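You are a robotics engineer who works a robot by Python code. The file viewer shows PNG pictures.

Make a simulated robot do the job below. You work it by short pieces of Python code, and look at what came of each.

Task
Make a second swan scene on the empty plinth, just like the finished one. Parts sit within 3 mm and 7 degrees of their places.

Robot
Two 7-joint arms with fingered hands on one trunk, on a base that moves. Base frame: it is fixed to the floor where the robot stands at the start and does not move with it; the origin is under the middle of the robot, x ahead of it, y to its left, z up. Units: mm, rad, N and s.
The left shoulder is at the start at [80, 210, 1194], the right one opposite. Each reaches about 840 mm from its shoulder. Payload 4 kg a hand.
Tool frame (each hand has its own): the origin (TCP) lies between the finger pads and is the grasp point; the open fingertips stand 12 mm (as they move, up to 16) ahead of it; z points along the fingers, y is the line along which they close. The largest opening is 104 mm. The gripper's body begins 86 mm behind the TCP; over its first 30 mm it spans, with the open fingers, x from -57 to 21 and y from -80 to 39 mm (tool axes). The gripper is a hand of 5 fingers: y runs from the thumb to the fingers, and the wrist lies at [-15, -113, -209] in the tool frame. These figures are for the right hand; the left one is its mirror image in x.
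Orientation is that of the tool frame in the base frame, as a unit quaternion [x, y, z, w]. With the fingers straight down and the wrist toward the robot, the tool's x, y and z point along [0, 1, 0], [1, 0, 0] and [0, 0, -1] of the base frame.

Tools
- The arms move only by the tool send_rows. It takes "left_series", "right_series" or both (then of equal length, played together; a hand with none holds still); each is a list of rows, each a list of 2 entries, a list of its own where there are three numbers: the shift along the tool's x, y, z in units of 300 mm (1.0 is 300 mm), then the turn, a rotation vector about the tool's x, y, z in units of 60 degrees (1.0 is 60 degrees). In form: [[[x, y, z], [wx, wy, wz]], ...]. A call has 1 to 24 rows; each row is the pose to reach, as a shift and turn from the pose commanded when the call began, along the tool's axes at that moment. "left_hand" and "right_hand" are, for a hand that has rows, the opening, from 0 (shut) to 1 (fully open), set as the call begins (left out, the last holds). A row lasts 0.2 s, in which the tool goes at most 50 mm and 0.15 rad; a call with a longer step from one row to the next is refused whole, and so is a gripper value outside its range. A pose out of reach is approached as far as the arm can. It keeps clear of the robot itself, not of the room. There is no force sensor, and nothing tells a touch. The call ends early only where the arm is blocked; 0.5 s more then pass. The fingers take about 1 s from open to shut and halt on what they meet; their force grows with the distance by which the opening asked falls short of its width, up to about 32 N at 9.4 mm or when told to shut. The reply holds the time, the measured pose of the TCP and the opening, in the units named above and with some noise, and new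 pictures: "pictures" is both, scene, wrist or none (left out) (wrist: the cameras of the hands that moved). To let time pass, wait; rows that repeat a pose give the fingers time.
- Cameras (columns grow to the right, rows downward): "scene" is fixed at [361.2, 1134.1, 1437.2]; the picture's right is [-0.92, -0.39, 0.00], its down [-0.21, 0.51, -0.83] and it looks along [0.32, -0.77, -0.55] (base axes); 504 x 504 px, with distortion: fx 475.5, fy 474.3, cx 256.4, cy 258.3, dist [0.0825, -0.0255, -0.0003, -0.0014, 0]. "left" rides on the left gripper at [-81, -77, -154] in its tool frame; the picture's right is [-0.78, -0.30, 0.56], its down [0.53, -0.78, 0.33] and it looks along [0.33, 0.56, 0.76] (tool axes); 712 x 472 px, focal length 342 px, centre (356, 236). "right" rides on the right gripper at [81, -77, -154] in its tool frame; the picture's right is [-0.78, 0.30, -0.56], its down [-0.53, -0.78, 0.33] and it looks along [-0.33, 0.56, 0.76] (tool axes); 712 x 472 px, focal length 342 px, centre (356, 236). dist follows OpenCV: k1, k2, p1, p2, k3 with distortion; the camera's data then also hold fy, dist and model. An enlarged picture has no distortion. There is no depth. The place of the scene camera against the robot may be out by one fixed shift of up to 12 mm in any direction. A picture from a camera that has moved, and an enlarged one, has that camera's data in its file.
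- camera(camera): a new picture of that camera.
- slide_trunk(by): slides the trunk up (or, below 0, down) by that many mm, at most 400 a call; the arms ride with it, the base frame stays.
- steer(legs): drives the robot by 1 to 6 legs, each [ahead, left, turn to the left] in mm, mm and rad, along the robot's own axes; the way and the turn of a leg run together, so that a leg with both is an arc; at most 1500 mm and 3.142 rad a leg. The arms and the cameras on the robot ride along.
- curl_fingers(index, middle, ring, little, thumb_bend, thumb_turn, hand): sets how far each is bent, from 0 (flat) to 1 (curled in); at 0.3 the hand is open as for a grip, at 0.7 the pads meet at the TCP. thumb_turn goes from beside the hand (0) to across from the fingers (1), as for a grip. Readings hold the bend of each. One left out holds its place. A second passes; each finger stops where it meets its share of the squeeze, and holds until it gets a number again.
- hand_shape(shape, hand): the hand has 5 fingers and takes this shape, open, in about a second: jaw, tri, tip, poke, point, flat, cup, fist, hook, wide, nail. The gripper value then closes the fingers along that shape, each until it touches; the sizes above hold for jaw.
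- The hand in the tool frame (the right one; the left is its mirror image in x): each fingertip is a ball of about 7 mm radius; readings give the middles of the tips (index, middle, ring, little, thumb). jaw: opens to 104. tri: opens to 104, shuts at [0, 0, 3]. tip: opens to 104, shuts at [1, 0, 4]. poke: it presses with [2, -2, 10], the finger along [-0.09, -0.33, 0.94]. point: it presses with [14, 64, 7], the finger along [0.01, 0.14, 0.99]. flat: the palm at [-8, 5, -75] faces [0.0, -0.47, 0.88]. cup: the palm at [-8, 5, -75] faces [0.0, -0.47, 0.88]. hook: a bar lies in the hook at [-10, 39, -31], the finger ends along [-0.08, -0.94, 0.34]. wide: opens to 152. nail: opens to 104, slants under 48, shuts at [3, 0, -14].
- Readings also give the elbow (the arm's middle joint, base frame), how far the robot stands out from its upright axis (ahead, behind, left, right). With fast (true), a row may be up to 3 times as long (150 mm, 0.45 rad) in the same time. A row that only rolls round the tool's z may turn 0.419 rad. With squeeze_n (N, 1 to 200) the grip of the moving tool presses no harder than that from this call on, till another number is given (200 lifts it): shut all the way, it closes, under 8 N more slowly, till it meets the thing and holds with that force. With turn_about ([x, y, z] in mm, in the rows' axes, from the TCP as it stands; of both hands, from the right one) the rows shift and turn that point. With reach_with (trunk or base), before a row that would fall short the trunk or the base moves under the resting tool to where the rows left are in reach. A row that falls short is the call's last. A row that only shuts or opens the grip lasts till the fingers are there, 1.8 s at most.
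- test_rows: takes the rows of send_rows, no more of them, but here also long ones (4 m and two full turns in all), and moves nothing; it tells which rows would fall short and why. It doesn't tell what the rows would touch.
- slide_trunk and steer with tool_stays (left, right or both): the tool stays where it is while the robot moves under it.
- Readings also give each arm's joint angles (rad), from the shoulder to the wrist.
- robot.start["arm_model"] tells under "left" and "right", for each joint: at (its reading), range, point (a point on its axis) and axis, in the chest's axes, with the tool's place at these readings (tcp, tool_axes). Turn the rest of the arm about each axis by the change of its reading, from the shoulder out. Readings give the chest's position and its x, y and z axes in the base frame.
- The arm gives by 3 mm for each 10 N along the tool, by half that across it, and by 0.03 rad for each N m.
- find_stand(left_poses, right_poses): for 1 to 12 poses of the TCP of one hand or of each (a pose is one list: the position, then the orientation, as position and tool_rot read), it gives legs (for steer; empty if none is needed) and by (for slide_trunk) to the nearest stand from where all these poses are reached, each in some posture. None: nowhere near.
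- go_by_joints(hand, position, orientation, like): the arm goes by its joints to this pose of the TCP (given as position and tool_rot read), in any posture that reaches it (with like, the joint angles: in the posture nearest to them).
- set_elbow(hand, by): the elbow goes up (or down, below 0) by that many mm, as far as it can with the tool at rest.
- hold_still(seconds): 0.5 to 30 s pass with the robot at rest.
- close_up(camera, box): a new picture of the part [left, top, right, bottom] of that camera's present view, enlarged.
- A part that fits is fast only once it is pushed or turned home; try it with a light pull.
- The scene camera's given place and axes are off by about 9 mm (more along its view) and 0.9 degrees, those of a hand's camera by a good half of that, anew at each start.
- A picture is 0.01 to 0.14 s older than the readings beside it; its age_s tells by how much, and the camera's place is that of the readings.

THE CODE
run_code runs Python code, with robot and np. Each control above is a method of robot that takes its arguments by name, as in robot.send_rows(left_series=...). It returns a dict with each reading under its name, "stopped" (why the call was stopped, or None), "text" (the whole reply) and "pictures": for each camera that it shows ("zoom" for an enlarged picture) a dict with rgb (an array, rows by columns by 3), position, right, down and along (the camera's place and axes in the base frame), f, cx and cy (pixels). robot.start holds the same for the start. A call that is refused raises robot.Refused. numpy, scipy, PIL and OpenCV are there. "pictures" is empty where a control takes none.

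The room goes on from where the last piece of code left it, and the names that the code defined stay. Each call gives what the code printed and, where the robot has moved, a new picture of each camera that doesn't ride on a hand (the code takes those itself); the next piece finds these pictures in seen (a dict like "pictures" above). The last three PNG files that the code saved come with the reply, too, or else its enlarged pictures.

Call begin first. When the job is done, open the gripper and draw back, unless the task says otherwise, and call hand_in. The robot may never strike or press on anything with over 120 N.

Request:
begin()

```text
The code runs in /workdir/runs/start0.
t: 0.0
left_position: [354.0, 371.9, 1096.6]
left_tool_rot: [0.707, 0.707, -0.003, 0.0]
left_gripper_width: 103.6
left_shape: jaw
left_bend: [0.3, 0.3, 0.3, 0.3, 0.3, 0.97]
left_fingertips: [[-5.8, 58.4, 3.8], [11.1, 59.1, 5.0], [28.1, 59.4, -0.5], [42.4, 57.3, -19.3], [-0.1, -59.4, 1.6]]
left_joint angles: [-1.674, -1.161, 2.484, 2.108, 1.33, -1.937, 0.274]
left_elbow: [94.3, 478.3, 1059.1]
right_position: [476.7, 71.0, 1102.6]
right_tool_rot: [0.707, 0.707, -0.002, 0.0]
right_gripper_width: 103.7
right_shape: jaw
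right_bend: [0.3, 0.3, 0.3, 0.3, 0.3, 0.97]
right_fingertips: [[6.2, 58.1, 2.9], [-11.4, 59.5, 4.8], [-27.8, 58.7, 0.1], [-42.1, 57.3, -19.1], [0.3, -59.2, 2.3]]
right_joint angles: [-0.883, 1.11, 0.182, 1.538, -0.663, -2.014, 0.276]
right_elbow: [244.5, -8.8, 1042.7]
trunk travel left (down, up): [-569.0, 271.0]
robot x, y, heading: [1.5, 2.2, -0.003]
stands out: [554.0, 270.0, 548.0, 299.0]
chest position: [1.9, 2.1, 1194.9]
chest axes: [[1.0, 0.0, -0.002], [0.0, 1.0, -0.0019], [0.002, 0.0019, 1.0]]
at 0 s; pictures: scene
```

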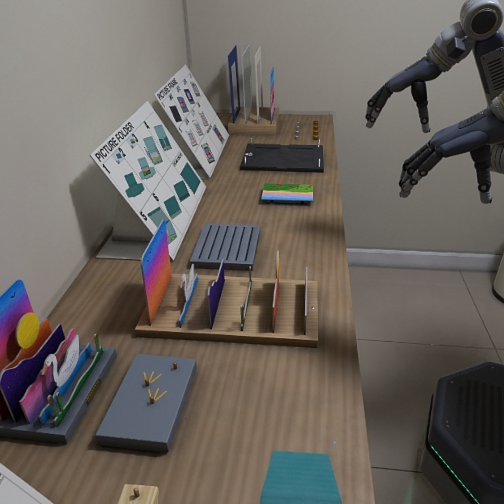

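```python
from PIL import Image
import json
def save(p,name):
    Image.fromarray(p['rgb'].astype(np.uint8)).save(name)
print(robot.start.keys())
print({k:v for k,v in robot.start['pictures']['scene'].items() if k!='rgb'})
r=robot.close_up(camera='scene',box=[0,270,220,490]); save(r['pictures']['zoom'],'z1.png')
print(r['text'])
r=robot.close_up(camera='scene',box=[120,190,340,410]); save(r['pictures']['zoom'],'z2.png')
r=robot.camera(camera='left'); save(r['pictures']['left'],'l.png')
print(r['text'])
print({k:v for k,v in r['pictures']['left'].items() if k!='rgb'})
print(robot.start['arm_model'])
```

```text
dict_keys(['stopped', 'text', 't', 'left_position', 'left_tool_rot', 'left_gripper_width', 'left_shape', 'left_bend', 'left_fingertips', 'left_joint angles', 'left_elbow', 'right_position', 'right_tool_rot', 'right_gripper_width', 'right_shape', 'right_bend', 'right_fingertips', 'right_joint angles', 'right_elbow', 'trunk travel left (down, up)', 'robot x, y, heading', 'stands out', 'chest position', 'chest axes', 'pictures', 'arm_model'])
{'position': array([ 361.2, 1134.1, 1437.2]), 'right': array([-0.9227, -0.3856,  0.    ]), 'down': array([-0.2132,  0.5103, -0.8331]), 'along': array([ 0.3212, -0.7687, -0.5531]), 'f': 475.5, 'cx': 256.4, 'cy': 258.3, 'fy': 474.3, 'dist': array([ 0.0825, -0.0255, -0.0003, -0.0014,  0.    ]), 'model': 'radial', 'age_s': 0.103}
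2.33 times; it has an f, cx and cy of its own
taken
{'position': array([ 276.6,  290.2, 1250.5]), 'right': array([-0.2962, -0.7767, -0.5558]), 'down': array([-0.7764,  0.5347, -0.3335]), 'along': array([ 0.5563,  0.3328, -0.7615]), 'f': 342.0, 'cx': 356.0, 'cy': 236.0, 'age_s': 0.085}
{'left': {'at': [-1.67377, -1.16134, 2.48325, 2.10871, 1.32924, -1.93662, 0.27332], 'range': [[-1.8675, 1.8675], [-1.15192, 2.16421], [-2.56563, 2.56563], [0.03491, 2.56563], [-2.86234, 2.86234], [-2.00713, 2.00713], [-3.00197, 3.00197]], 'point': [[77.5, 207.7, 70.6], [77.6, 207.8, 0.6], [86.2, 290.0, -35.0], [93.4, 476.8, -132.8], [133.3, 434.1, -54.0], [235.4, 382.3, 114.9], [277.6, 382.4, 59.1]], 'axis': [[-0.002, -0.0019, 1.0], [-0.9947, 0.1028, -0.0018], [-0.0951, -0.9132, 0.3962], [0.7628, -0.3226, -0.5604], [-0.5005, 0.2541, -0.8276], [-0.215, -0.9625, -0.1656], [-0.6041, -0.0021, 0.7969]], 'slides': [False, False, False, False, False, False, False], 'tcp': [349.4, 367.9, -94.1], 'tool_axes': [[-0.0001, 1.0, 0.0026], [1.0, 0.0001, 0.0029], [0.0029, 0.0026, -1.0]]}, 'right': {'at': [-0.88261, 1.10916, 0.18064, 1.53764, -0.6627, -2.01341, 0.27646], 'range': [[-1.8675, 1.8675], [-1.15192, 2.16421], [-2.56563, 2.56563], [0.03491, 2.56563], [-2.86234, 2.86234], [-2.00713, 2.00713], [-3.00197, 3.00197]], 'point': [[77.5, -212.3, 69.9], [77.6, -212.2, -0.1], [128.9, -149.9, -40.0], [240.2, -8.9, -150.7], [270.8, 0.9, -58.0], [359.3, 51.0, 118.8], [401.6, 51.1, 63.0]], 'axis': [[0.002, 0.0019, -1.0], [0.7724, -0.6351, 0.0003], [0.5695, 0.6924, -0.443], [0.7093, -0.6863, -0.1608], [0.434, 0.2455, 0.8668], [0.2174, -0.9623, 0.1637], [0.6042, 0.001, -0.7969]], 'slides': [False, False, False, False, False, False, False], 'tcp': [473.4, 66.3, -90.1], 'tool_axes': [[0.0002, 1.0, 0.0013], [1.0, -0.0002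, 0.003], [0.003, 0.0013, -1.0]]}}
at 0 s; pictures: z1.png, z2.png, l.png
```

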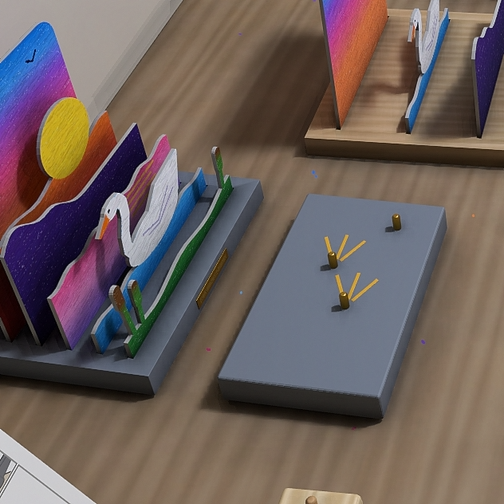

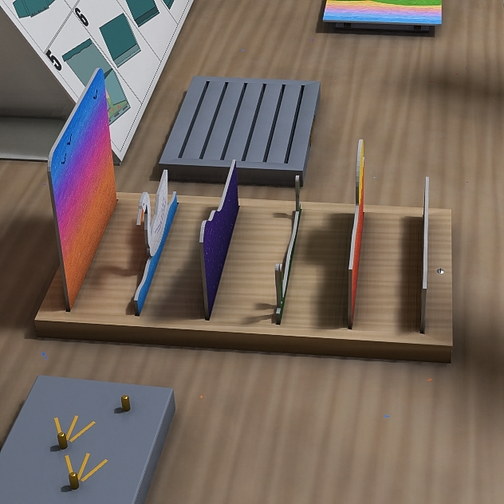

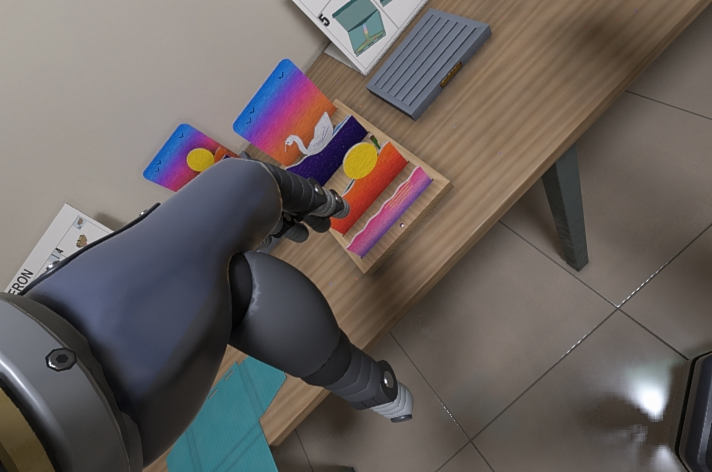

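```python
r=robot.camera(camera='right'); save(r['pictures']['right'],'r.png'); R0=r['pictures']['right']
print({k:v for k,v in r['pictures']['right'].items() if k!='rgb'})
r=robot.close_up(camera='left',box=[220,0,500,280]); save(r['pictures']['zoom'],'z1.png'); print(r['pictures']['zoom']['rgb'].shape)
print({k:v for k,v in r['pictures']['zoom'].items() if k!='rgb'})
r=robot.close_up(camera='scene',box=[0,270,130,450]); save(r['pictures']['zoom'],'z2.png')
```

```text
{'position': array([ 400.6,  152.5, 1255.7]), 'right': array([ 0.2958, -0.7754,  0.5579]), 'down': array([-0.7786, -0.5341, -0.3296]), 'along': array([ 0.5536, -0.3369, -0.7617]), 'f': 342.0, 'cx': 356.0, 'cy': 236.0, 'age_s': 0.11}
(472, 712, 3)
{'position': array([ 276.6,  290.2, 1250.5]), 'right': array([-0.2962, -0.7767, -0.5558]), 'down': array([-0.7764,  0.5347, -0.3335]), 'along': array([ 0.5563,  0.3328, -0.7615]), 'f': 576.6, 'cx': 349.3, 'cy': 397.8, 'age_s': 0.085}
at 0 s; pictures: r.png, z1.png, z2.png
```

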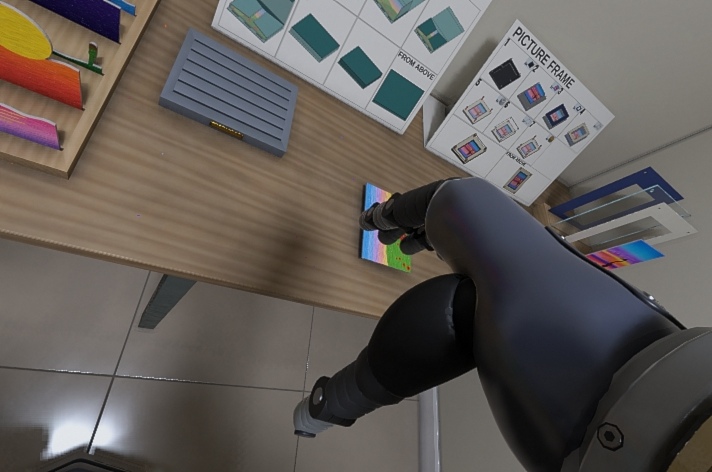

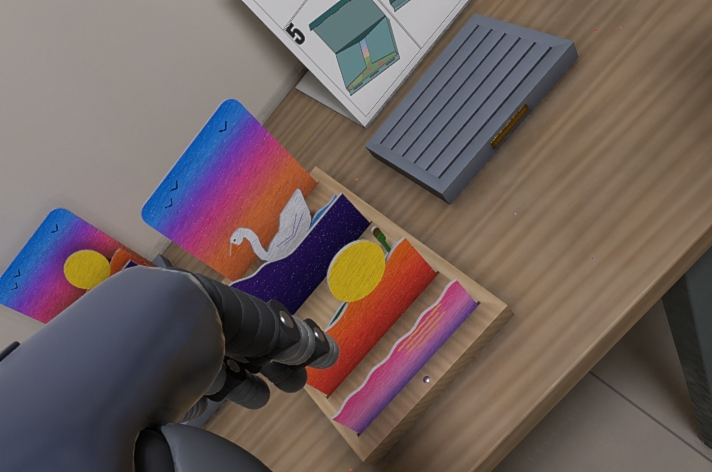

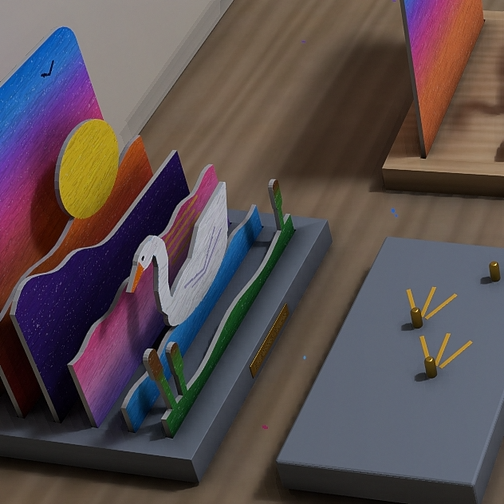

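```python
import cv2
from scipy.spatial.transform import Rotation as Rot
np.set_printoptions(precision=3,suppress=True,linewidth=160)
def ray(p,u,v):
    f=p['f']; fy=p.get('fy',f)
    if p.get('dist') is not None:
        K=np.array([[f,0,p['cx']],[0,fy,p['cy']],[0,0,1]])
        x,y=cv2.undistortPoints(np.array([[[u,v]]],float),K,np.array(p['dist'],float))[0,0]
    else:
        x,y=(u-p['cx'])/f,(v-p['cy'])/fy
    d=np.array(p['right'])*x+np.array(p['down'])*y+np.array(p['along'])
    return np.array(p['position'],float),d/np.linalg.norm(d)
def onz(p,u,v,z):
    o,d=ray(p,u,v); return o+d*(z-o[2])/d[2]
def tri(*obs):
    A=np.zeros((3,3));b=np.zeros(3);rs=[]
    for p,u,v in obs:
        o,d=ray(p,u,v);M=np.eye(3)-np.outer(d,d);A+=M;b+=M@o;rs.append((o,M))
    X=np.linalg.solve(A,b)
    return X,np.array([np.linalg.norm(M@(X-o)) for o,M in rs])
def proj(p,X):
    X=np.atleast_2d(X)-np.array(p['position'])
    x=X@np.array(p['right']);y=X@np.array(p['down']);z=X@np.array(p['along'])
    x=x/z;y=y/z
    if p.get('dist') is not None:
        k1,k2,p1,p2,k3=p['dist'];r2=x*x+y*y;s=1+k1*r2+k2*r2*r2+k3*r2**3
        x,y=x*s+2*p1*x*y+p2*(r2+2*x*x),y*s+p1*(r2+2*y*y)+2*p2*x*y
    return np.stack([p['f']*x+p['cx'],p.get('fy',p['f'])*y+p['cy']],1)
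S0=robot.start['pictures']['scene']
L0=robot.camera(camera='left')['pictures']['left']
# empty plinth top corners
print('front-left',tri((S0,253,265),(L0,415,116),(R0,160,101)))
print('front-right',tri((S0,260,225),(L0,491,25),(R0,285,151)))
print('back-left',tri((S0,190,262),(L0,367,86),(R0,190,28)))
print('back-right',tri((S0,204,223),(L0,432,9),(R0,298,87)))
print('rack fl',tri((S0,318,340),(L0,363,271)))
print('rack fr',tri((S0,317,281),(L0,453,183),(R0,68,172)))
```

```text
front-left (array([720.617, 298.483, 819.293]), array([4.16 , 6.397, 2.344]))
front-right (array([772.893, 127.832, 825.152]), array([4.312, 5.634, 1.567]))
back-left (array([863.14 , 342.048, 821.644]), array([7.689, 8.937, 1.368]))
back-right (array([916.531, 168.201, 821.26 ]), array([4.652, 6.343, 1.773]))
rack fl (array([515.004, 486.089, 825.259]), array([8.556, 8.556]))
rack fr (array([566.421, 306.188, 821.266]), array([4.186, 3.135, 1.417]))
at 0 s; pictures: none, as the robot has not moved
```

```python
th=np.radians(17)
U=np.array([np.cos(th),np.sin(th),0]);W=np.array([-np.sin(th),np.cos(th),0]);Z=np.array([0,0,1.])
def T(X): X=np.array(X); return np.stack([X@U,X@W,X@Z],-1)
def B(t): t=np.array(t,float); return t[...,0:1]*U+t[...,1:2]*W+t[...,2:3]*Z
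for n,p,u,v,z in [('edge',S0,372,490,800),('edge',S0,335,115,800),('edgeL',L0,700,8,800),('edgeL',L0,300,415,800),('edgeR',R0,0,232,800),('edgeR',R0,370,313,800),
  ('fin fl',S0,67,434,822),('fin fr',S0,117,349,822),('leg foot',L0,578,268,0),('leg foot R',R0,146,326,0),('rack bl',S0,135,328,822),('rack br',S0,165,272,822),('rack fl',S0,318,340,822),('rack fr',S0,317,281,822),
  ('heron pl',S0,97,435,815),('heron pl',S0,197,357,815),('plinth',S0,253,265,822),('plinth',S0,204,223,822),('card',L0,366,75,800),('card',R0,403,133,800)]:
    print(n,T(onz(p,u,v,z)))
r=robot.close_up(camera='scene',box=[340,0,504,220]); save(r['pictures']['zoom'],'z1.png')
r=robot.close_up(camera='right',box=[140,10,320,170]); save(r['pictures']['zoom'],'z2.png')
r=robot.close_up(camera='scene',box=[130,210,330,350]); save(r['pictures']['zoom'],'z3.png')
```

```text
edge [555.704 584.574 800.   ]
edge [  541.87  -1140.447   800.   ]
edgeL [ 557.226 -212.17   800.   ]
edgeL [565.843 542.899 800.   ]
edgeR [558.061 158.477 800.   ]
edgeR [ 556.821 -297.298  800.   ]
fin fl [1000.742  553.741  822.   ]
fin fr [989.153 376.472 822.   ]
leg foot [612.987 -21.509   0.   ]
leg foot R [595.724 -24.129   0.   ]
rack bl [974.73  319.035 822.   ]
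rack br [966.311 132.265 822.   ]
rack fl [627.925 318.522 822.   ]
rack fr [628.334 133.009 822.   ]
heron pl [959.491 547.105 815.   ]
heron pl [843.956 376.35  815.   ]
plinth [773.666  85.288 822.   ]
plinth [922.372 -96.905 822.   ]
card [995.482  43.41  800.   ]
card [ 979.958 -370.037  800.   ]
at 0 s; pictures: z1.png, z2.png, z3.png
```

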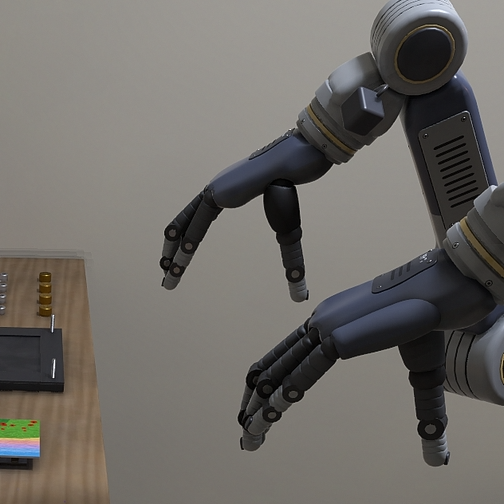

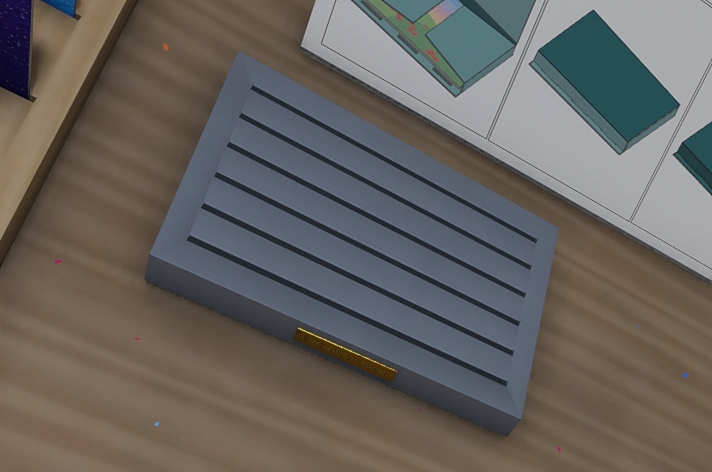

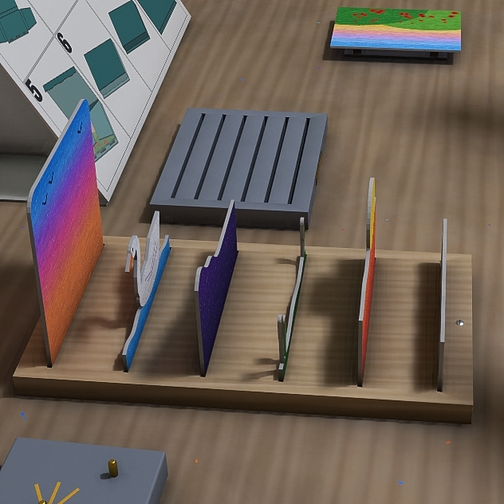

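```python
r=robot.steer(legs=[[0,0,0.30],[190,150,0]])
print(r['text'])
last=r
for c in ['left','right']:
    p=robot.camera(camera=c)['pictures'][c]; save(p,c+'.png')
    globals()[c[0].upper()+'1']=p
```

```text
t: 3.2
left_position: [365.7, 662.0, 1096.9]
left_tool_rot: [0.592, 0.806, -0.003, 0.001]
left_gripper_width: 103.6
left_shape: jaw
left_bend: [0.3, 0.3, 0.3, 0.3, 0.3, 0.97]
left_fingertips: [[-5.8, 58.4, 3.8], [11.1, 59.1, 5.0], [28.1, 59.4, -0.5], [42.4, 57.3, -19.3], [-0.1, -59.4, 1.6]]
left_joint angles: [-1.676, -1.162, 2.482, 2.107, 1.33, -1.936, 0.274]
left_elbow: [88.0, 686.1, 1061.1]
right_position: [574.8, 411.9, 1101.4]
right_tool_rot: [0.592, 0.806, -0.003, 0.001]
right_gripper_width: 103.7
right_shape: jaw
right_bend: [0.3, 0.3, 0.3, 0.3, 0.3, 0.97]
right_fingertips: [[6.2, 58.1, 2.9], [-11.4, 59.5, 4.8], [-27.8, 58.7, 0.1], [-42.1, 57.3, -19.1], [0.3, -59.2, 2.3]]
right_joint angles: [-0.881, 1.11, 0.182, 1.534, -0.663, -2.014, 0.278]
right_elbow: [370.9, 268.7, 1044.2]
trunk travel left (down, up): [-569.0, 271.0]
robot x, y, heading: [133.7, 203.2, 0.309]
stands out: [555.0, 270.0, 548.0, 298.0]
chest position: [140.9, 204.6, 1194.2]
chest axes: [[0.954, 0.2999, -0.0028], [-0.2999, 0.954, -0.0026], [0.0019, 0.0033, 1.0]]
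at 3 s; pictures: scene, left.png, right.png
```

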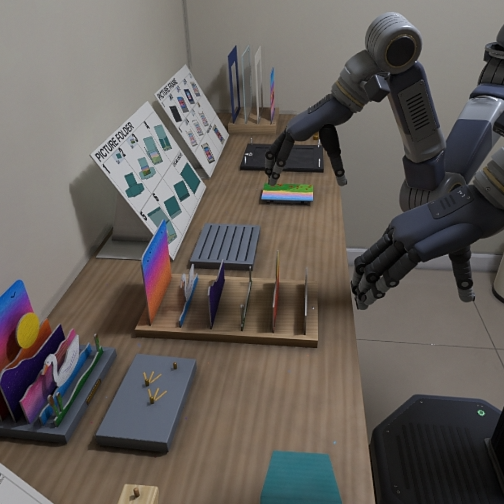

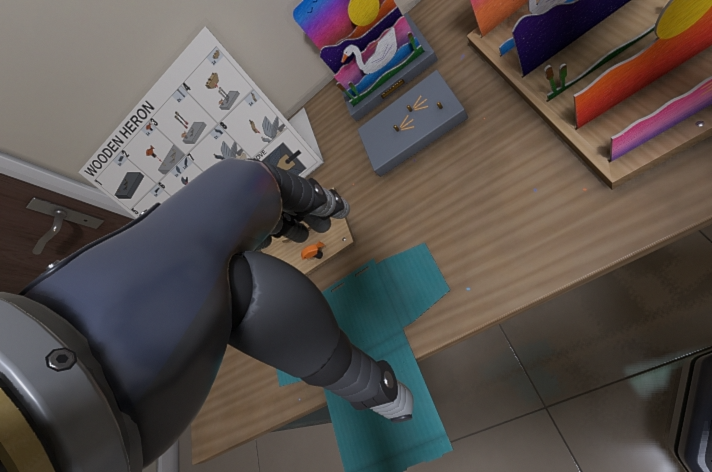

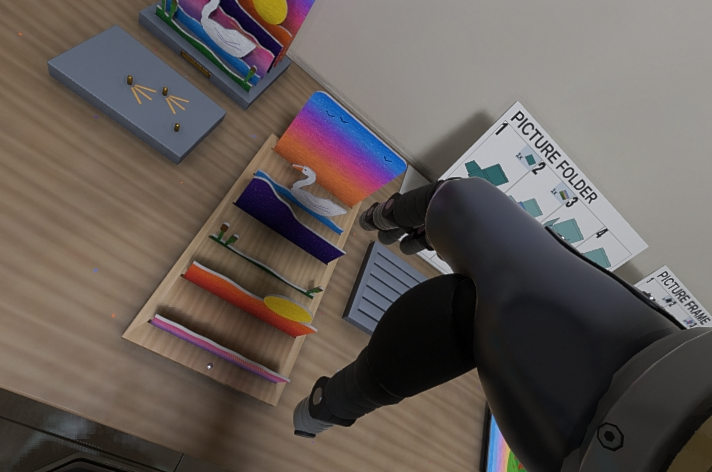

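```python
r=robot.close_up(camera='right',box=[120,70,420,420]); RZ1=r['pictures']['zoom']; save(RZ1,'z1.png')
r=robot.close_up(camera='left',box=[280,0,460,125]); LZ1=r['pictures']['zoom']; save(LZ1,'z2.png')
r=robot.close_up(camera='right',box=[130,0,330,115]); RZ2=r['pictures']['zoom']; save(RZ2,'z3.png')
```

```text
at 3 s; pictures: z1.png, z2.png, z3.png
```

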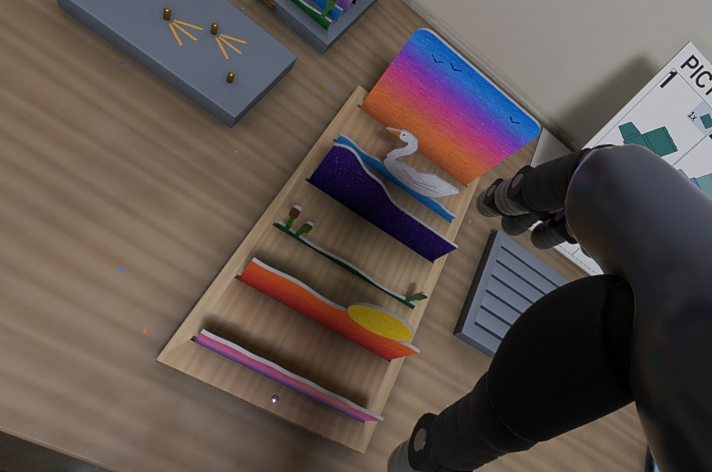

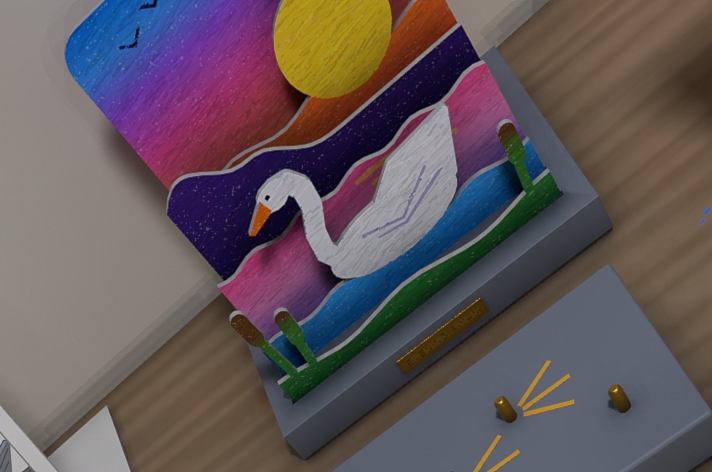

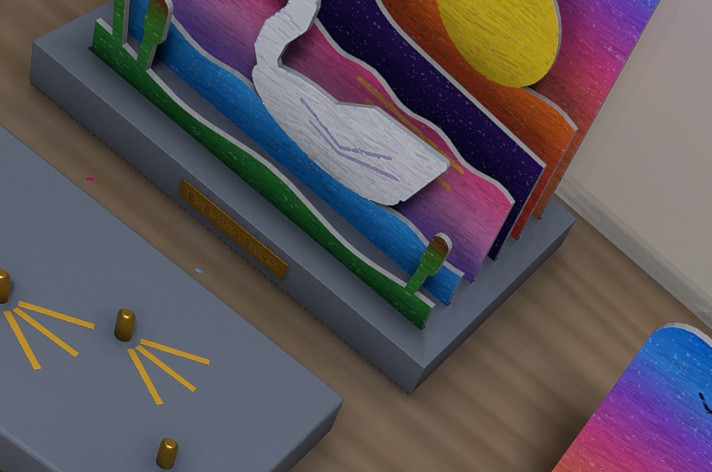

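```python
print(last['right_position'],last['right_tool_rot'])
for i in range(5):
    r=robot.hold_still(seconds=0.5)
    p=robot.camera(camera='right')['pictures']['right']
    print(r['right_position'],r['right_tool_rot'],r['chest position'],r['robot x, y, heading'],p['position'],p['right'],p['along'])
last=r
print(robot.camera(camera='right').keys())
```

```text
[574.8, 411.9, 1101.4] [0.592, 0.806, -0.003, 0.001]
[573.8, 411.6, 1101.4] [0.592, 0.806, -0.002, 0.001] [140.8, 203.7, 1194.7] [133.8, 203.3, 0.307] [ 476.4  466.8 1253.6] [ 0.514 -0.65   0.559] [ 0.629 -0.157 -0.761]
[573.6, 411.3, 1101.6] [0.592, 0.806, -0.002, 0.001] [140.7, 203.5, 1194.7] [133.8, 203.3, 0.307] [ 476.2  466.4 1253.7] [ 0.514 -0.65   0.559] [ 0.63  -0.157 -0.761]
[573.5, 411.3, 1101.6] [0.592, 0.806, -0.002, 0.001] [140.7, 203.5, 1194.7] [133.7, 203.3, 0.307] [ 476.1  466.4 1253.7] [ 0.514 -0.65   0.559] [ 0.63  -0.157 -0.761]
[573.5, 411.3, 1101.6] [0.592, 0.806, -0.002, 0.001] [140.7, 203.5, 1194.7] [133.7, 203.3, 0.307] [ 476.2  466.4 1253.7] [ 0.514 -0.65   0.559] [ 0.63  -0.157 -0.761]
[573.6, 411.3, 1101.6] [0.592, 0.806, -0.002, 0.001] [140.7, 203.5, 1194.7] [133.8, 203.3, 0.307] [ 476.2  466.5 1253.7] [ 0.514 -0.65   0.559] [ 0.63  -0.157 -0.761]
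dict_keys(['stopped', 'text', 'taken', 'pictures'])
at 6 s; pictures: scene
```

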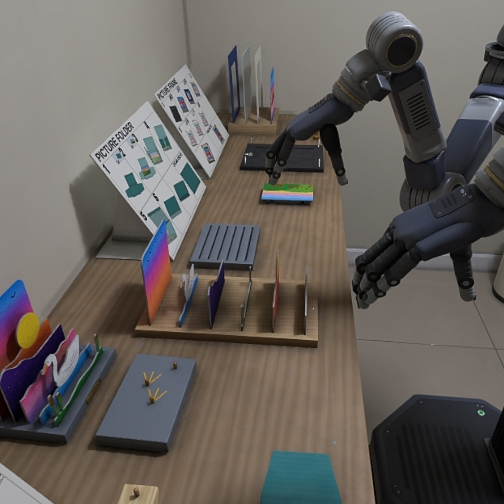

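```python
TB=np.stack([U,W,Z],1)  # table->base
R_down=np.stack([W,U,-Z],1)
def upd(r):
    global last
    if 'left_position' in r: last=r
    return r
def pose(h):
    return np.array(last[h+'_position'],float),Rot.from_quat(last[h+'_tool_rot']).as_matrix()
def Rt(yaw=0,pitch=0,roll=0):
    # yaw about Z, pitch about W (positive: fingers swing toward the robot), roll about U
    return Rot.from_rotvec(Z*np.radians(yaw)).as_matrix()@Rot.from_rotvec(U*np.radians(roll)).as_matrix()@Rot.from_rotvec(W*np.radians(pitch)).as_matrix()@R_down
def mkrows(h,P,R,step=40,astep=0.13,n=None):
    p0,R0_=pose(h)
    d=R0_.T@(np.array(P)-p0); rv=Rot.from_matrix(R0_.T@R).as_rotvec() if R is not None else np.zeros(3)
    if n is None: n=max(1,int(np.ceil(np.linalg.norm(d)/step)),int(np.ceil(np.linalg.norm(rv)/astep)))
    return [[list(d*(i+1)/n/300),list(rv*(i+1)/n/(np.pi/3))] for i in range(n)]
def stat(h):
    p,R=pose(h)
    e=Rot.from_matrix(TB.T@R@R_down.T@TB).as_euler('ZXY',degrees=True)
    return f"{h} T={np.round(T(p),1)} yaw,roll,pitch={np.round(e,2)} w={last[h+'_gripper_width']} q={np.round(last[h+'_joint angles'],2)} elbow={np.round(T(last[h+'_elbow']))} stop={last['stopped']}"
def goto(h,t,R=None,step=40,astep=0.13,grip=None,verbose=True,**kw):
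    P=B(t)
    for it in range(4):
        rows=mkrows(h,P,R,step,astep)
        more=len(rows)>24
        a={h+'_series':rows[:24]}
        if grip is not None: a[h+'_hand']=grip
        r=upd(robot.send_rows(**a,**kw))
        if not more or r['stopped']: break
    if verbose: print(stat(h))
    return r
def grip(h,g,n=1,**kw):
    r=upd(robot.send_rows(**{h+'_series':[[[0,0,0],[0,0,0]]]*n,h+'_hand':g},**kw)); return r
def test(h,t,R):
    r=robot.test_rows(**{h+'_series':mkrows(h,B(t),R,n=6)}); print(r['text']); return r
def cam(c,name=None):
    p=robot.camera(camera=c)['pictures'][c]
    if name: save(p,name)
    return p
def zoom(c,box,name=None):
    p=robot.close_up(camera=c,box=[float(b) for b in box])['pictures']['zoom']
    if name: save(p,name)
    return p
print(stat('left'));print(stat('right'))
ims=[]
for sh in ['jaw','tri','tip']:
    upd(robot.hand_shape(shape=sh,hand='right'))
    for g in [0.2,0.03]:
        r=grip('right',g,n=3)
        print(sh,g,r['right_gripper_width'],r['right_fingertips'],r['right_bend'])
        ims.append(zoom('scene',[260,80,380,200])['rgb'])
Image.fromarray(np.vstack([np.hstack(ims[0::2]),np.hstack(ims[1::2])])).save('z1.png')
cam('right','right.png');
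```

```text
left T=[ 542.1  526.2 1097.4] yaw,roll,pitch=[ 0.41 -0.07  0.09] w=103.6 q=[-1.67 -1.16  2.48  2.11  1.33 -1.94  0.27] elbow=[ 286.  631. 1060.] stop=None
right T=[ 668.8  225.6 1101.6] yaw,roll,pitch=[ 0.41 -0.23  0.12] w=103.7 q=[-0.88  1.11  0.18  1.54 -0.66 -2.01  0.28] elbow=[ 433.  149. 1044.] stop=None
jaw 0.2 20.2 [[5.7, 17.2, 3.6], [-10.9, 17.1, 3.6], [-26.5, 18.2, 0.7], [-42.2, 19.9, -12.5], [-0.2, -17.7, 3.6]] [0.62, 0.62, 0.62, 0.62, 0.62, 1.0]
jaw 0.03 2.4 [[6.1, 7.7, 4.0], [-11.5, 8.7, 3.7], [-26.9, 8.7, -0.6], [-43.3, 12.3, -12.8], [0.2, -9.2, 2.8]] [0.68, 0.69, 0.68, 0.68, 0.69, 1.0]
tri 0.2 19.8 [[9.2, 16.6, 4.1], [-9.0, 17.0, 3.9], [-24.4, -6.8, -54.4], [-36.8, -8.1, -62.0], [-0.8, -18.4, 2.0]] [0.62, 0.62, 0.95, 0.96, 0.62, 1.0]
tri 0.03 3.3 [[9.2, 7.6, 3.4], [-8.7, 9.2, 3.9], [-24.9, -7.4, -56.1], [-35.6, -7.7, -61.3], [-0.1, -8.7, 2.9]] [0.69, 0.69, 0.95, 0.97, 0.69, 1.0]
tip 0.2 18.7 [[0.2, 16.7, 4.2], [-9.2, -2.7, -47.5], [-25.1, -6.9, -55.0], [-35.8, -8.1, -61.8], [0.0, -18.3, 2.6]] [0.62, 0.93, 0.95, 0.96, 0.63, 1.0]
tip 0.03 1.6 [[0.7, 9.2, 4.0], [-8.5, -3.6, -46.8], [-25.1, -6.9, -55.0], [-35.8, -8.1, -61.8], [-0.2, -9.3, 2.8]] [0.68, 0.93, 0.95, 0.96, 0.7, 1.0]
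at 20 s; pictures: scene, z1.png, right.png
```

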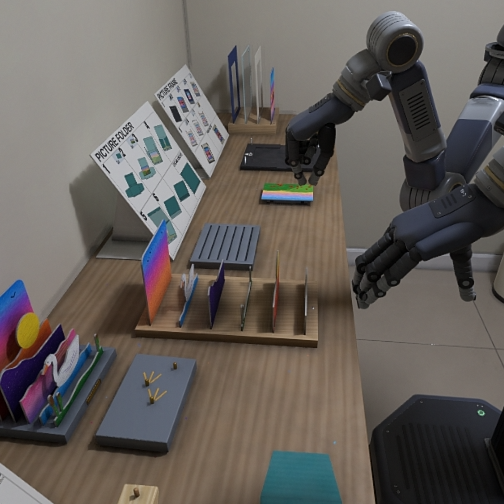

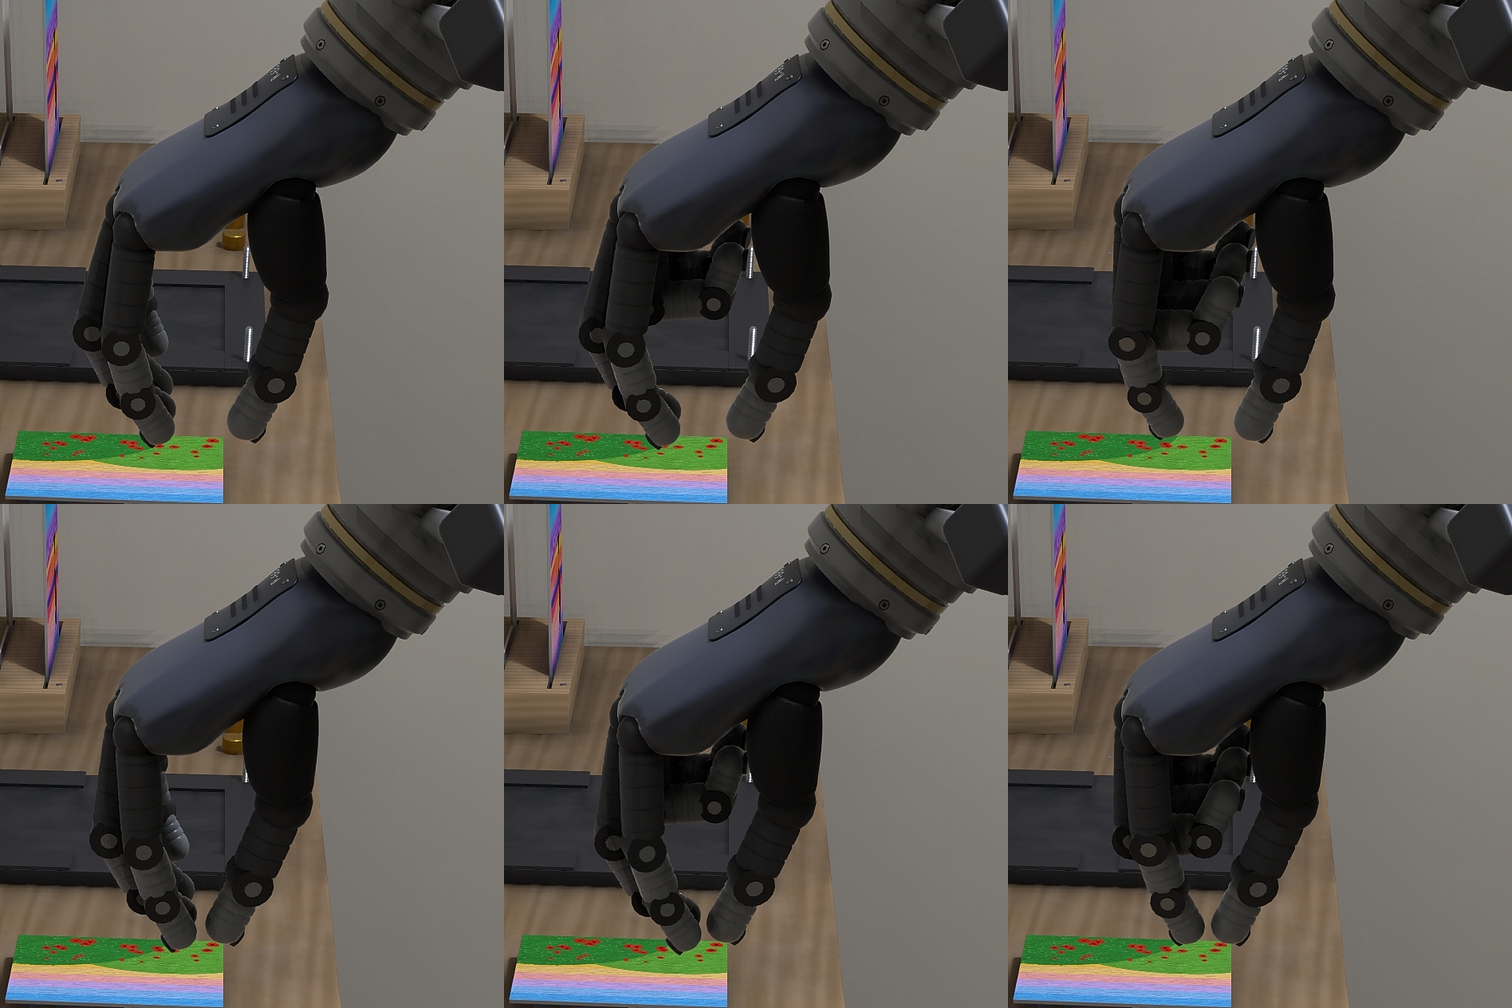

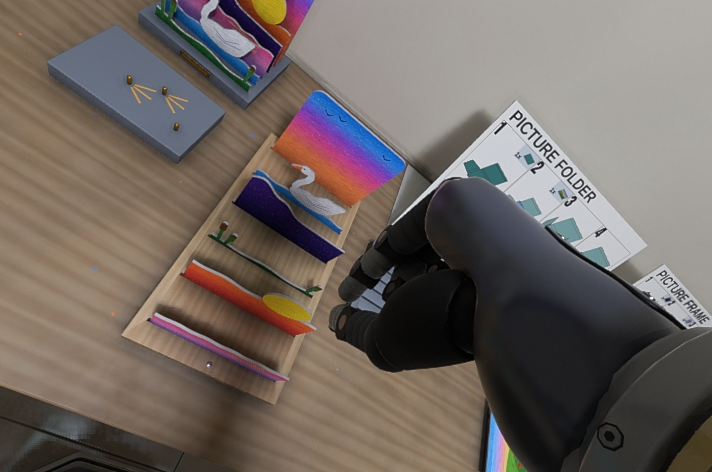

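```python
upd(robot.hand_shape(shape='tri',hand='right')); grip('right',0.15,n=2)
upd(robot.hand_shape(shape='fist',hand='left'))
r=upd(robot.steer(legs=[[0,105,0],[90,0,0]])); print(r['stopped'],T([*r['robot x, y, heading'][:2],0]),r['robot x, y, heading'])
r=upd(robot.slide_trunk(by=60)); print(r['text'])
print(stat('left'));print(stat('right'))
for t in [(945,225,970),(660,225,870),(830,225,880),(795,-10,840),(900,-10,970),(900,-10,1030),(660,225,1000)]:
    test('right',t,Rt())
```

```text
None [279.24  259.392   0.   ] [191.2, 329.7, 0.302]
t: 28.6
left_position: [420.0, 787.3, 1158.1]
left_tool_rot: [0.592, 0.806, -0.001, 0.001]
left_gripper_width: 96.2
left_shape: fist
left_bend: [1.0, 1.0, 1.0, 1.0, 0.86, 0.84]
left_fingertips: [[-5.3, -6.3, -57.4], [7.6, -6.9, -57.0], [25.8, -10.3, -63.5], [36.5, -10.0, -67.9], [-19.2, 18.1, -19.6]]
left_joint angles: [-1.676, -1.168, 2.487, 2.105, 1.335, -1.939, 0.278]
left_elbow: [139.0, 816.8, 1121.9]
right_position: [628.8, 536.6, 1161.1]
right_tool_rot: [0.592, 0.806, -0.002, 0.001]
right_gripper_width: 14.2
right_shape: tri
right_bend: [0.64, 0.64, 0.95, 0.96, 0.64, 1.0]
right_fingertips: [[8.6, 14.6, 4.3], [-9.1, 15.5, 3.8], [-25.1, -6.9, -55.0], [-35.8, -8.1, -61.8], [-1.0, -16.2, 2.2]]
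right_joint angles: [-0.88, 1.114, 0.18, 1.538, -0.663, -2.018, 0.272]
right_elbow: [425.5, 395.3, 1103.0]
trunk travel left (down, up): [-629.0, 211.0]
robot x, y, heading: [191.1, 329.6, 0.302]
stands out: [532.0, 270.0, 548.0, 299.0]
chest position: [195.1, 330.1, 1252.5]
chest axes: [[0.9542, 0.2993, -0.0019], [-0.2993, 0.9542, -0.0019], [0.0013, 0.0023, 1.0]]
left T=[ 631.8  630.1 1158.1] yaw,roll,pitch=[ 0.41 -0.16  0.02] w=96.2 q=[-1.68 -1.17  2.49  2.1   1.34 -1.94  0.28] elbow=[ 372.  740. 1122.] stop=None
right T=[ 758.2  329.3 1161.1] yaw,roll,pitch=[ 0.41 -0.23  0.12] w=14.2 q=[-0.88  1.11  0.18  1.54 -0.66 -2.02  0.27] elbow=[ 522.  254. 1103.] stop=None
every row is in reach
right fingertips at the last pose, as now bent (base frame): [[849.0, 505.0, 967.0], [854.0, 487.0, 967.0], [838.0, 466.0, 1026.0], [840.0, 455.0, 1033.0], [822.0, 487.0, 968.0]]
every row is in reach
right fingertips at the last pose, as now bent (base frame): [[576.0, 421.0, 867.0], [582.0, 404.0, 867.0], [565.0, 382.0, 926.0], [567.0, 372.0, 933.0], [549.0, 404.0, 868.0]]
every row is in reach
right fingertips at the last pose, as now bent (base frame): [[739.0, 471.0, 877.0], [744.0, 454.0, 877.0], [728.0, 432.0, 936.0], [730.0, 421.0, 943.0], [712.0, 454.0, 878.0]]
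every row is in reach
right fingertips at the last pose, as now bent (base frame): [[774.0, 236.0, 837.0], [779.0, 219.0, 837.0], [763.0, 197.0, 896.0], [765.0, 186.0, 902.0], [747.0, 219.0, 838.0]]
every row is in reach
right fingertips at the last pose, as now bent (base frame): [[875.0, 267.0, 967.0], [880.0, 250.0, 967.0], [863.0, 228.0, 1026.0], [866.0, 217.0, 1033.0], [847.0, 249.0, 968.0]]
every row is in reach
right fingertips at the last pose, as now bent (base frame): [[874.0, 267.0, 1027.0], [880.0, 249.0, 1027.0], [863.0, 228.0, 1086.0], [866.0, 217.0, 1093.0], [847.0, 249.0, 1028.0]]
every row is in reach
right fingertips at the last pose, as now bent (base frame): [[576.0, 421.0, 997.0], [582.0, 404.0, 997.0], [565.0, 382.0, 1056.0], [567.0, 371.0, 1063.0], [549.0, 404.0, 998.0]]
at 29 s; pictures: scene
```

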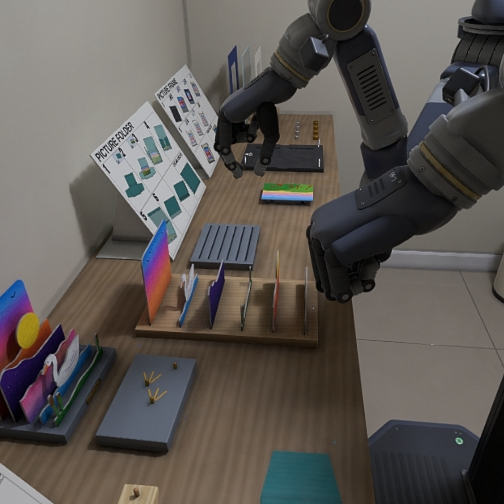

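```python
CAL=[]
def snap(h,tiles=True):
    upd(robot.hold_still(seconds=0.6))
    p=cam(h); e={'h':h,'p':p,'tcp':pose(h),'q':last[h+'_joint angles'],'z':[]}
    if tiles:
        for b in [[0,0,356,236],[356,0,712,236],[0,236,356,472],[356,236,712,472]]:
            if (h=='right' and b[0]==356 and b[1]==236) or (h=='left' and b[0]==0 and b[1]==236): continue
            e['z'].append(zoom(h,b))
    CAL.append(e); return e
def sheet(ps,name,cols=2):
    ims=[p['rgb'] if isinstance(p,dict) else p for p in ps]
    while len(ims)%cols: ims.append(np.zeros_like(ims[0]))
    Image.fromarray(np.vstack([np.hstack(ims[i:i+cols]) for i in range(0,len(ims),cols)]).astype(np.uint8)).save(name)
for t,R in [((780,200,1050),Rt()),((800,60,1020),Rt()),((830,-60,980),Rt()),((830,-90,900),Rt()),((810,-90,920),Rt(yaw=25)),((800,-70,930),Rt(yaw=-25))]:
    r=goto('right',t,R)
    if r['stopped']: break
    snap('right')
sheet([e['p'] for e in CAL],'z1.png')
```

```text
right T=[ 778.6  199.6 1051. ] yaw,roll,pitch=[-0.17 -0.07  0.09] w=14.2 q=[-0.86  0.75  0.57  1.84 -0.57 -1.78 -0.03] elbow=[ 476.  203. 1025.] stop=None
right T=[ 798.5   61.4 1019.8] yaw,roll,pitch=[-0.01  0.23 -0.12] w=14.2 q=[-0.56  0.69  0.75  1.88 -0.32 -1.72 -0.36] elbow=[ 503.  156. 1015.] stop=None
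right T=[835.  -61.5 981.1] yaw,roll,pitch=[0.09 0.09 0.07] w=14.2 q=[-0.23  0.75  0.83  1.63 -0.18 -1.61 -0.65] elbow=[ 548.  108. 1027.] stop=None
right T=[829.3 -87.  898.6] yaw,roll,pitch=[-0.01  0.2  -0.28] w=14.2 q=[-0.19  0.6   0.89  1.51 -0.04 -1.39 -0.72] elbow=[ 513.   91. 1000.] stop=None
right T=[811.7 -91.2 919.3] yaw,roll,pitch=[25.1   0.05 -0.1 ] w=14.2 q=[-0.01  0.68  0.83  1.45  0.11 -1.69 -1.16] elbow=[ 542.   65. 1014.] stop=None
right T=[800.  -69.3 931.3] yaw,roll,pitch=[-25.03  -0.16  -0.01] w=14.2 q=[-0.44  0.54  0.92  1.74 -0.36 -1.4  -0.17] elbow=[485. 122. 991.] stop=None
at 41 s; pictures: scene, z1.png
```

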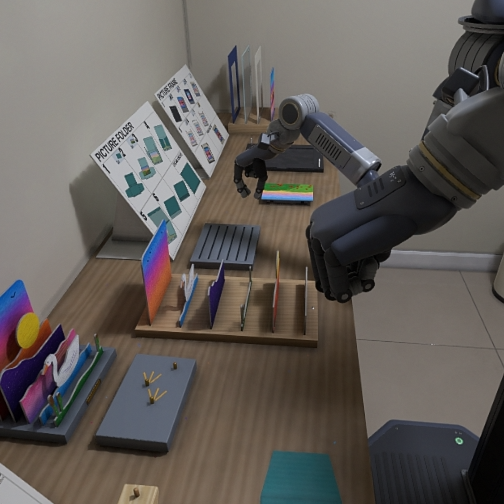

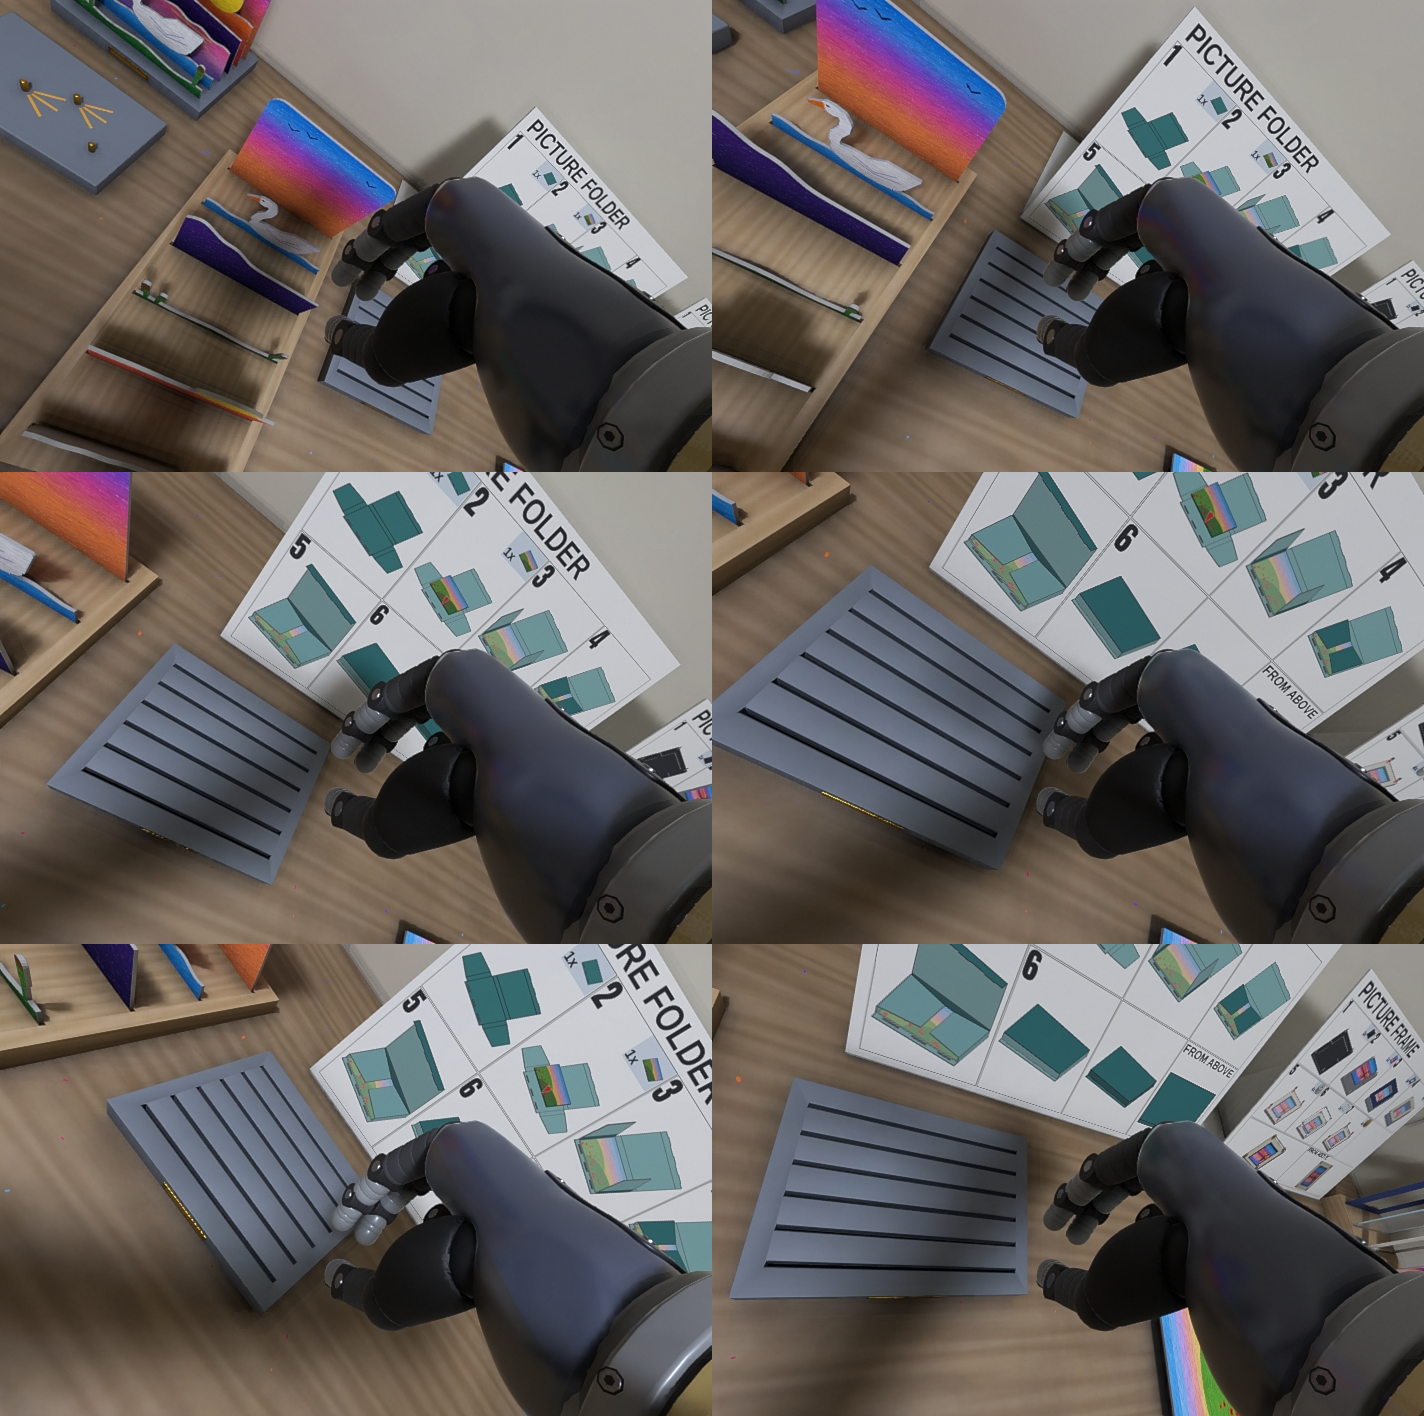

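```python
a=zoom('right',[30,260,148,338]); b=zoom('right',[230,260,348,338]); c=zoom('right',[60,130,178,208]); d=zoom('right',[230,180,348,258])
sheet([a,b,c,d],'z2.png')
n0=len(CAL)
for t,R in [((800,-80,930),Rt(pitch=-25)),((780,-100,960),Rt(pitch=-15,roll=25)),((780,-20,950),Rt(pitch=-10,roll=-20)),((720,100,1020),Rt(pitch=-25,roll=10)),((700,130,1030),Rt(pitch=-30,roll=20,yaw=15))]:
    r=goto('right',t,R)
    if r['stopped']: break
    snap('right')
sheet([e['p'] for e in CAL[n0:]],'z1.png')
```

```text
right T=[798.2 -80.7 929. ] yaw,roll,pitch=[ -0.17  -0.41 -25.05] w=14.2 q=[-0.38  0.15  1.01  1.82  0.54 -1.03 -0.74] elbow=[389.  74. 956.] stop=None
right T=[ 781.5 -100.4  959.4] yaw,roll,pitch=[ -0.08  25.21 -14.81] w=14.2 q=[-0.    0.54  1.03  1.66  0.49 -1.67 -0.68] elbow=[508.  67. 993.] stop=None
right T=[778.5 -18.2 951.7] yaw,roll,pitch=[  0.31 -20.34  -9.88] w=14.2 q=[-0.59  0.2   0.73  1.98 -0.24 -1.25 -0.38] elbow=[390.  81. 957.] stop=None
right T=[ 722.1   99.4 1021. ] yaw,roll,pitch=[ -0.06  10.2  -25.47] w=14.2 q=[-0.71 -0.17  0.6   2.35  0.02 -1.12  0.29] elbow=[303.  12. 962.] stop=None
right T=[ 699.2  128.  1028.3] yaw,roll,pitch=[ 15.03  19.8  -29.93] w=14.2 q=[-0.72 -0.34  0.76  2.35  0.58 -0.93  0.08] elbow=[270. -18. 977.] stop=None
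at 52 s; pictures: scene, z2.png, z1.png
```

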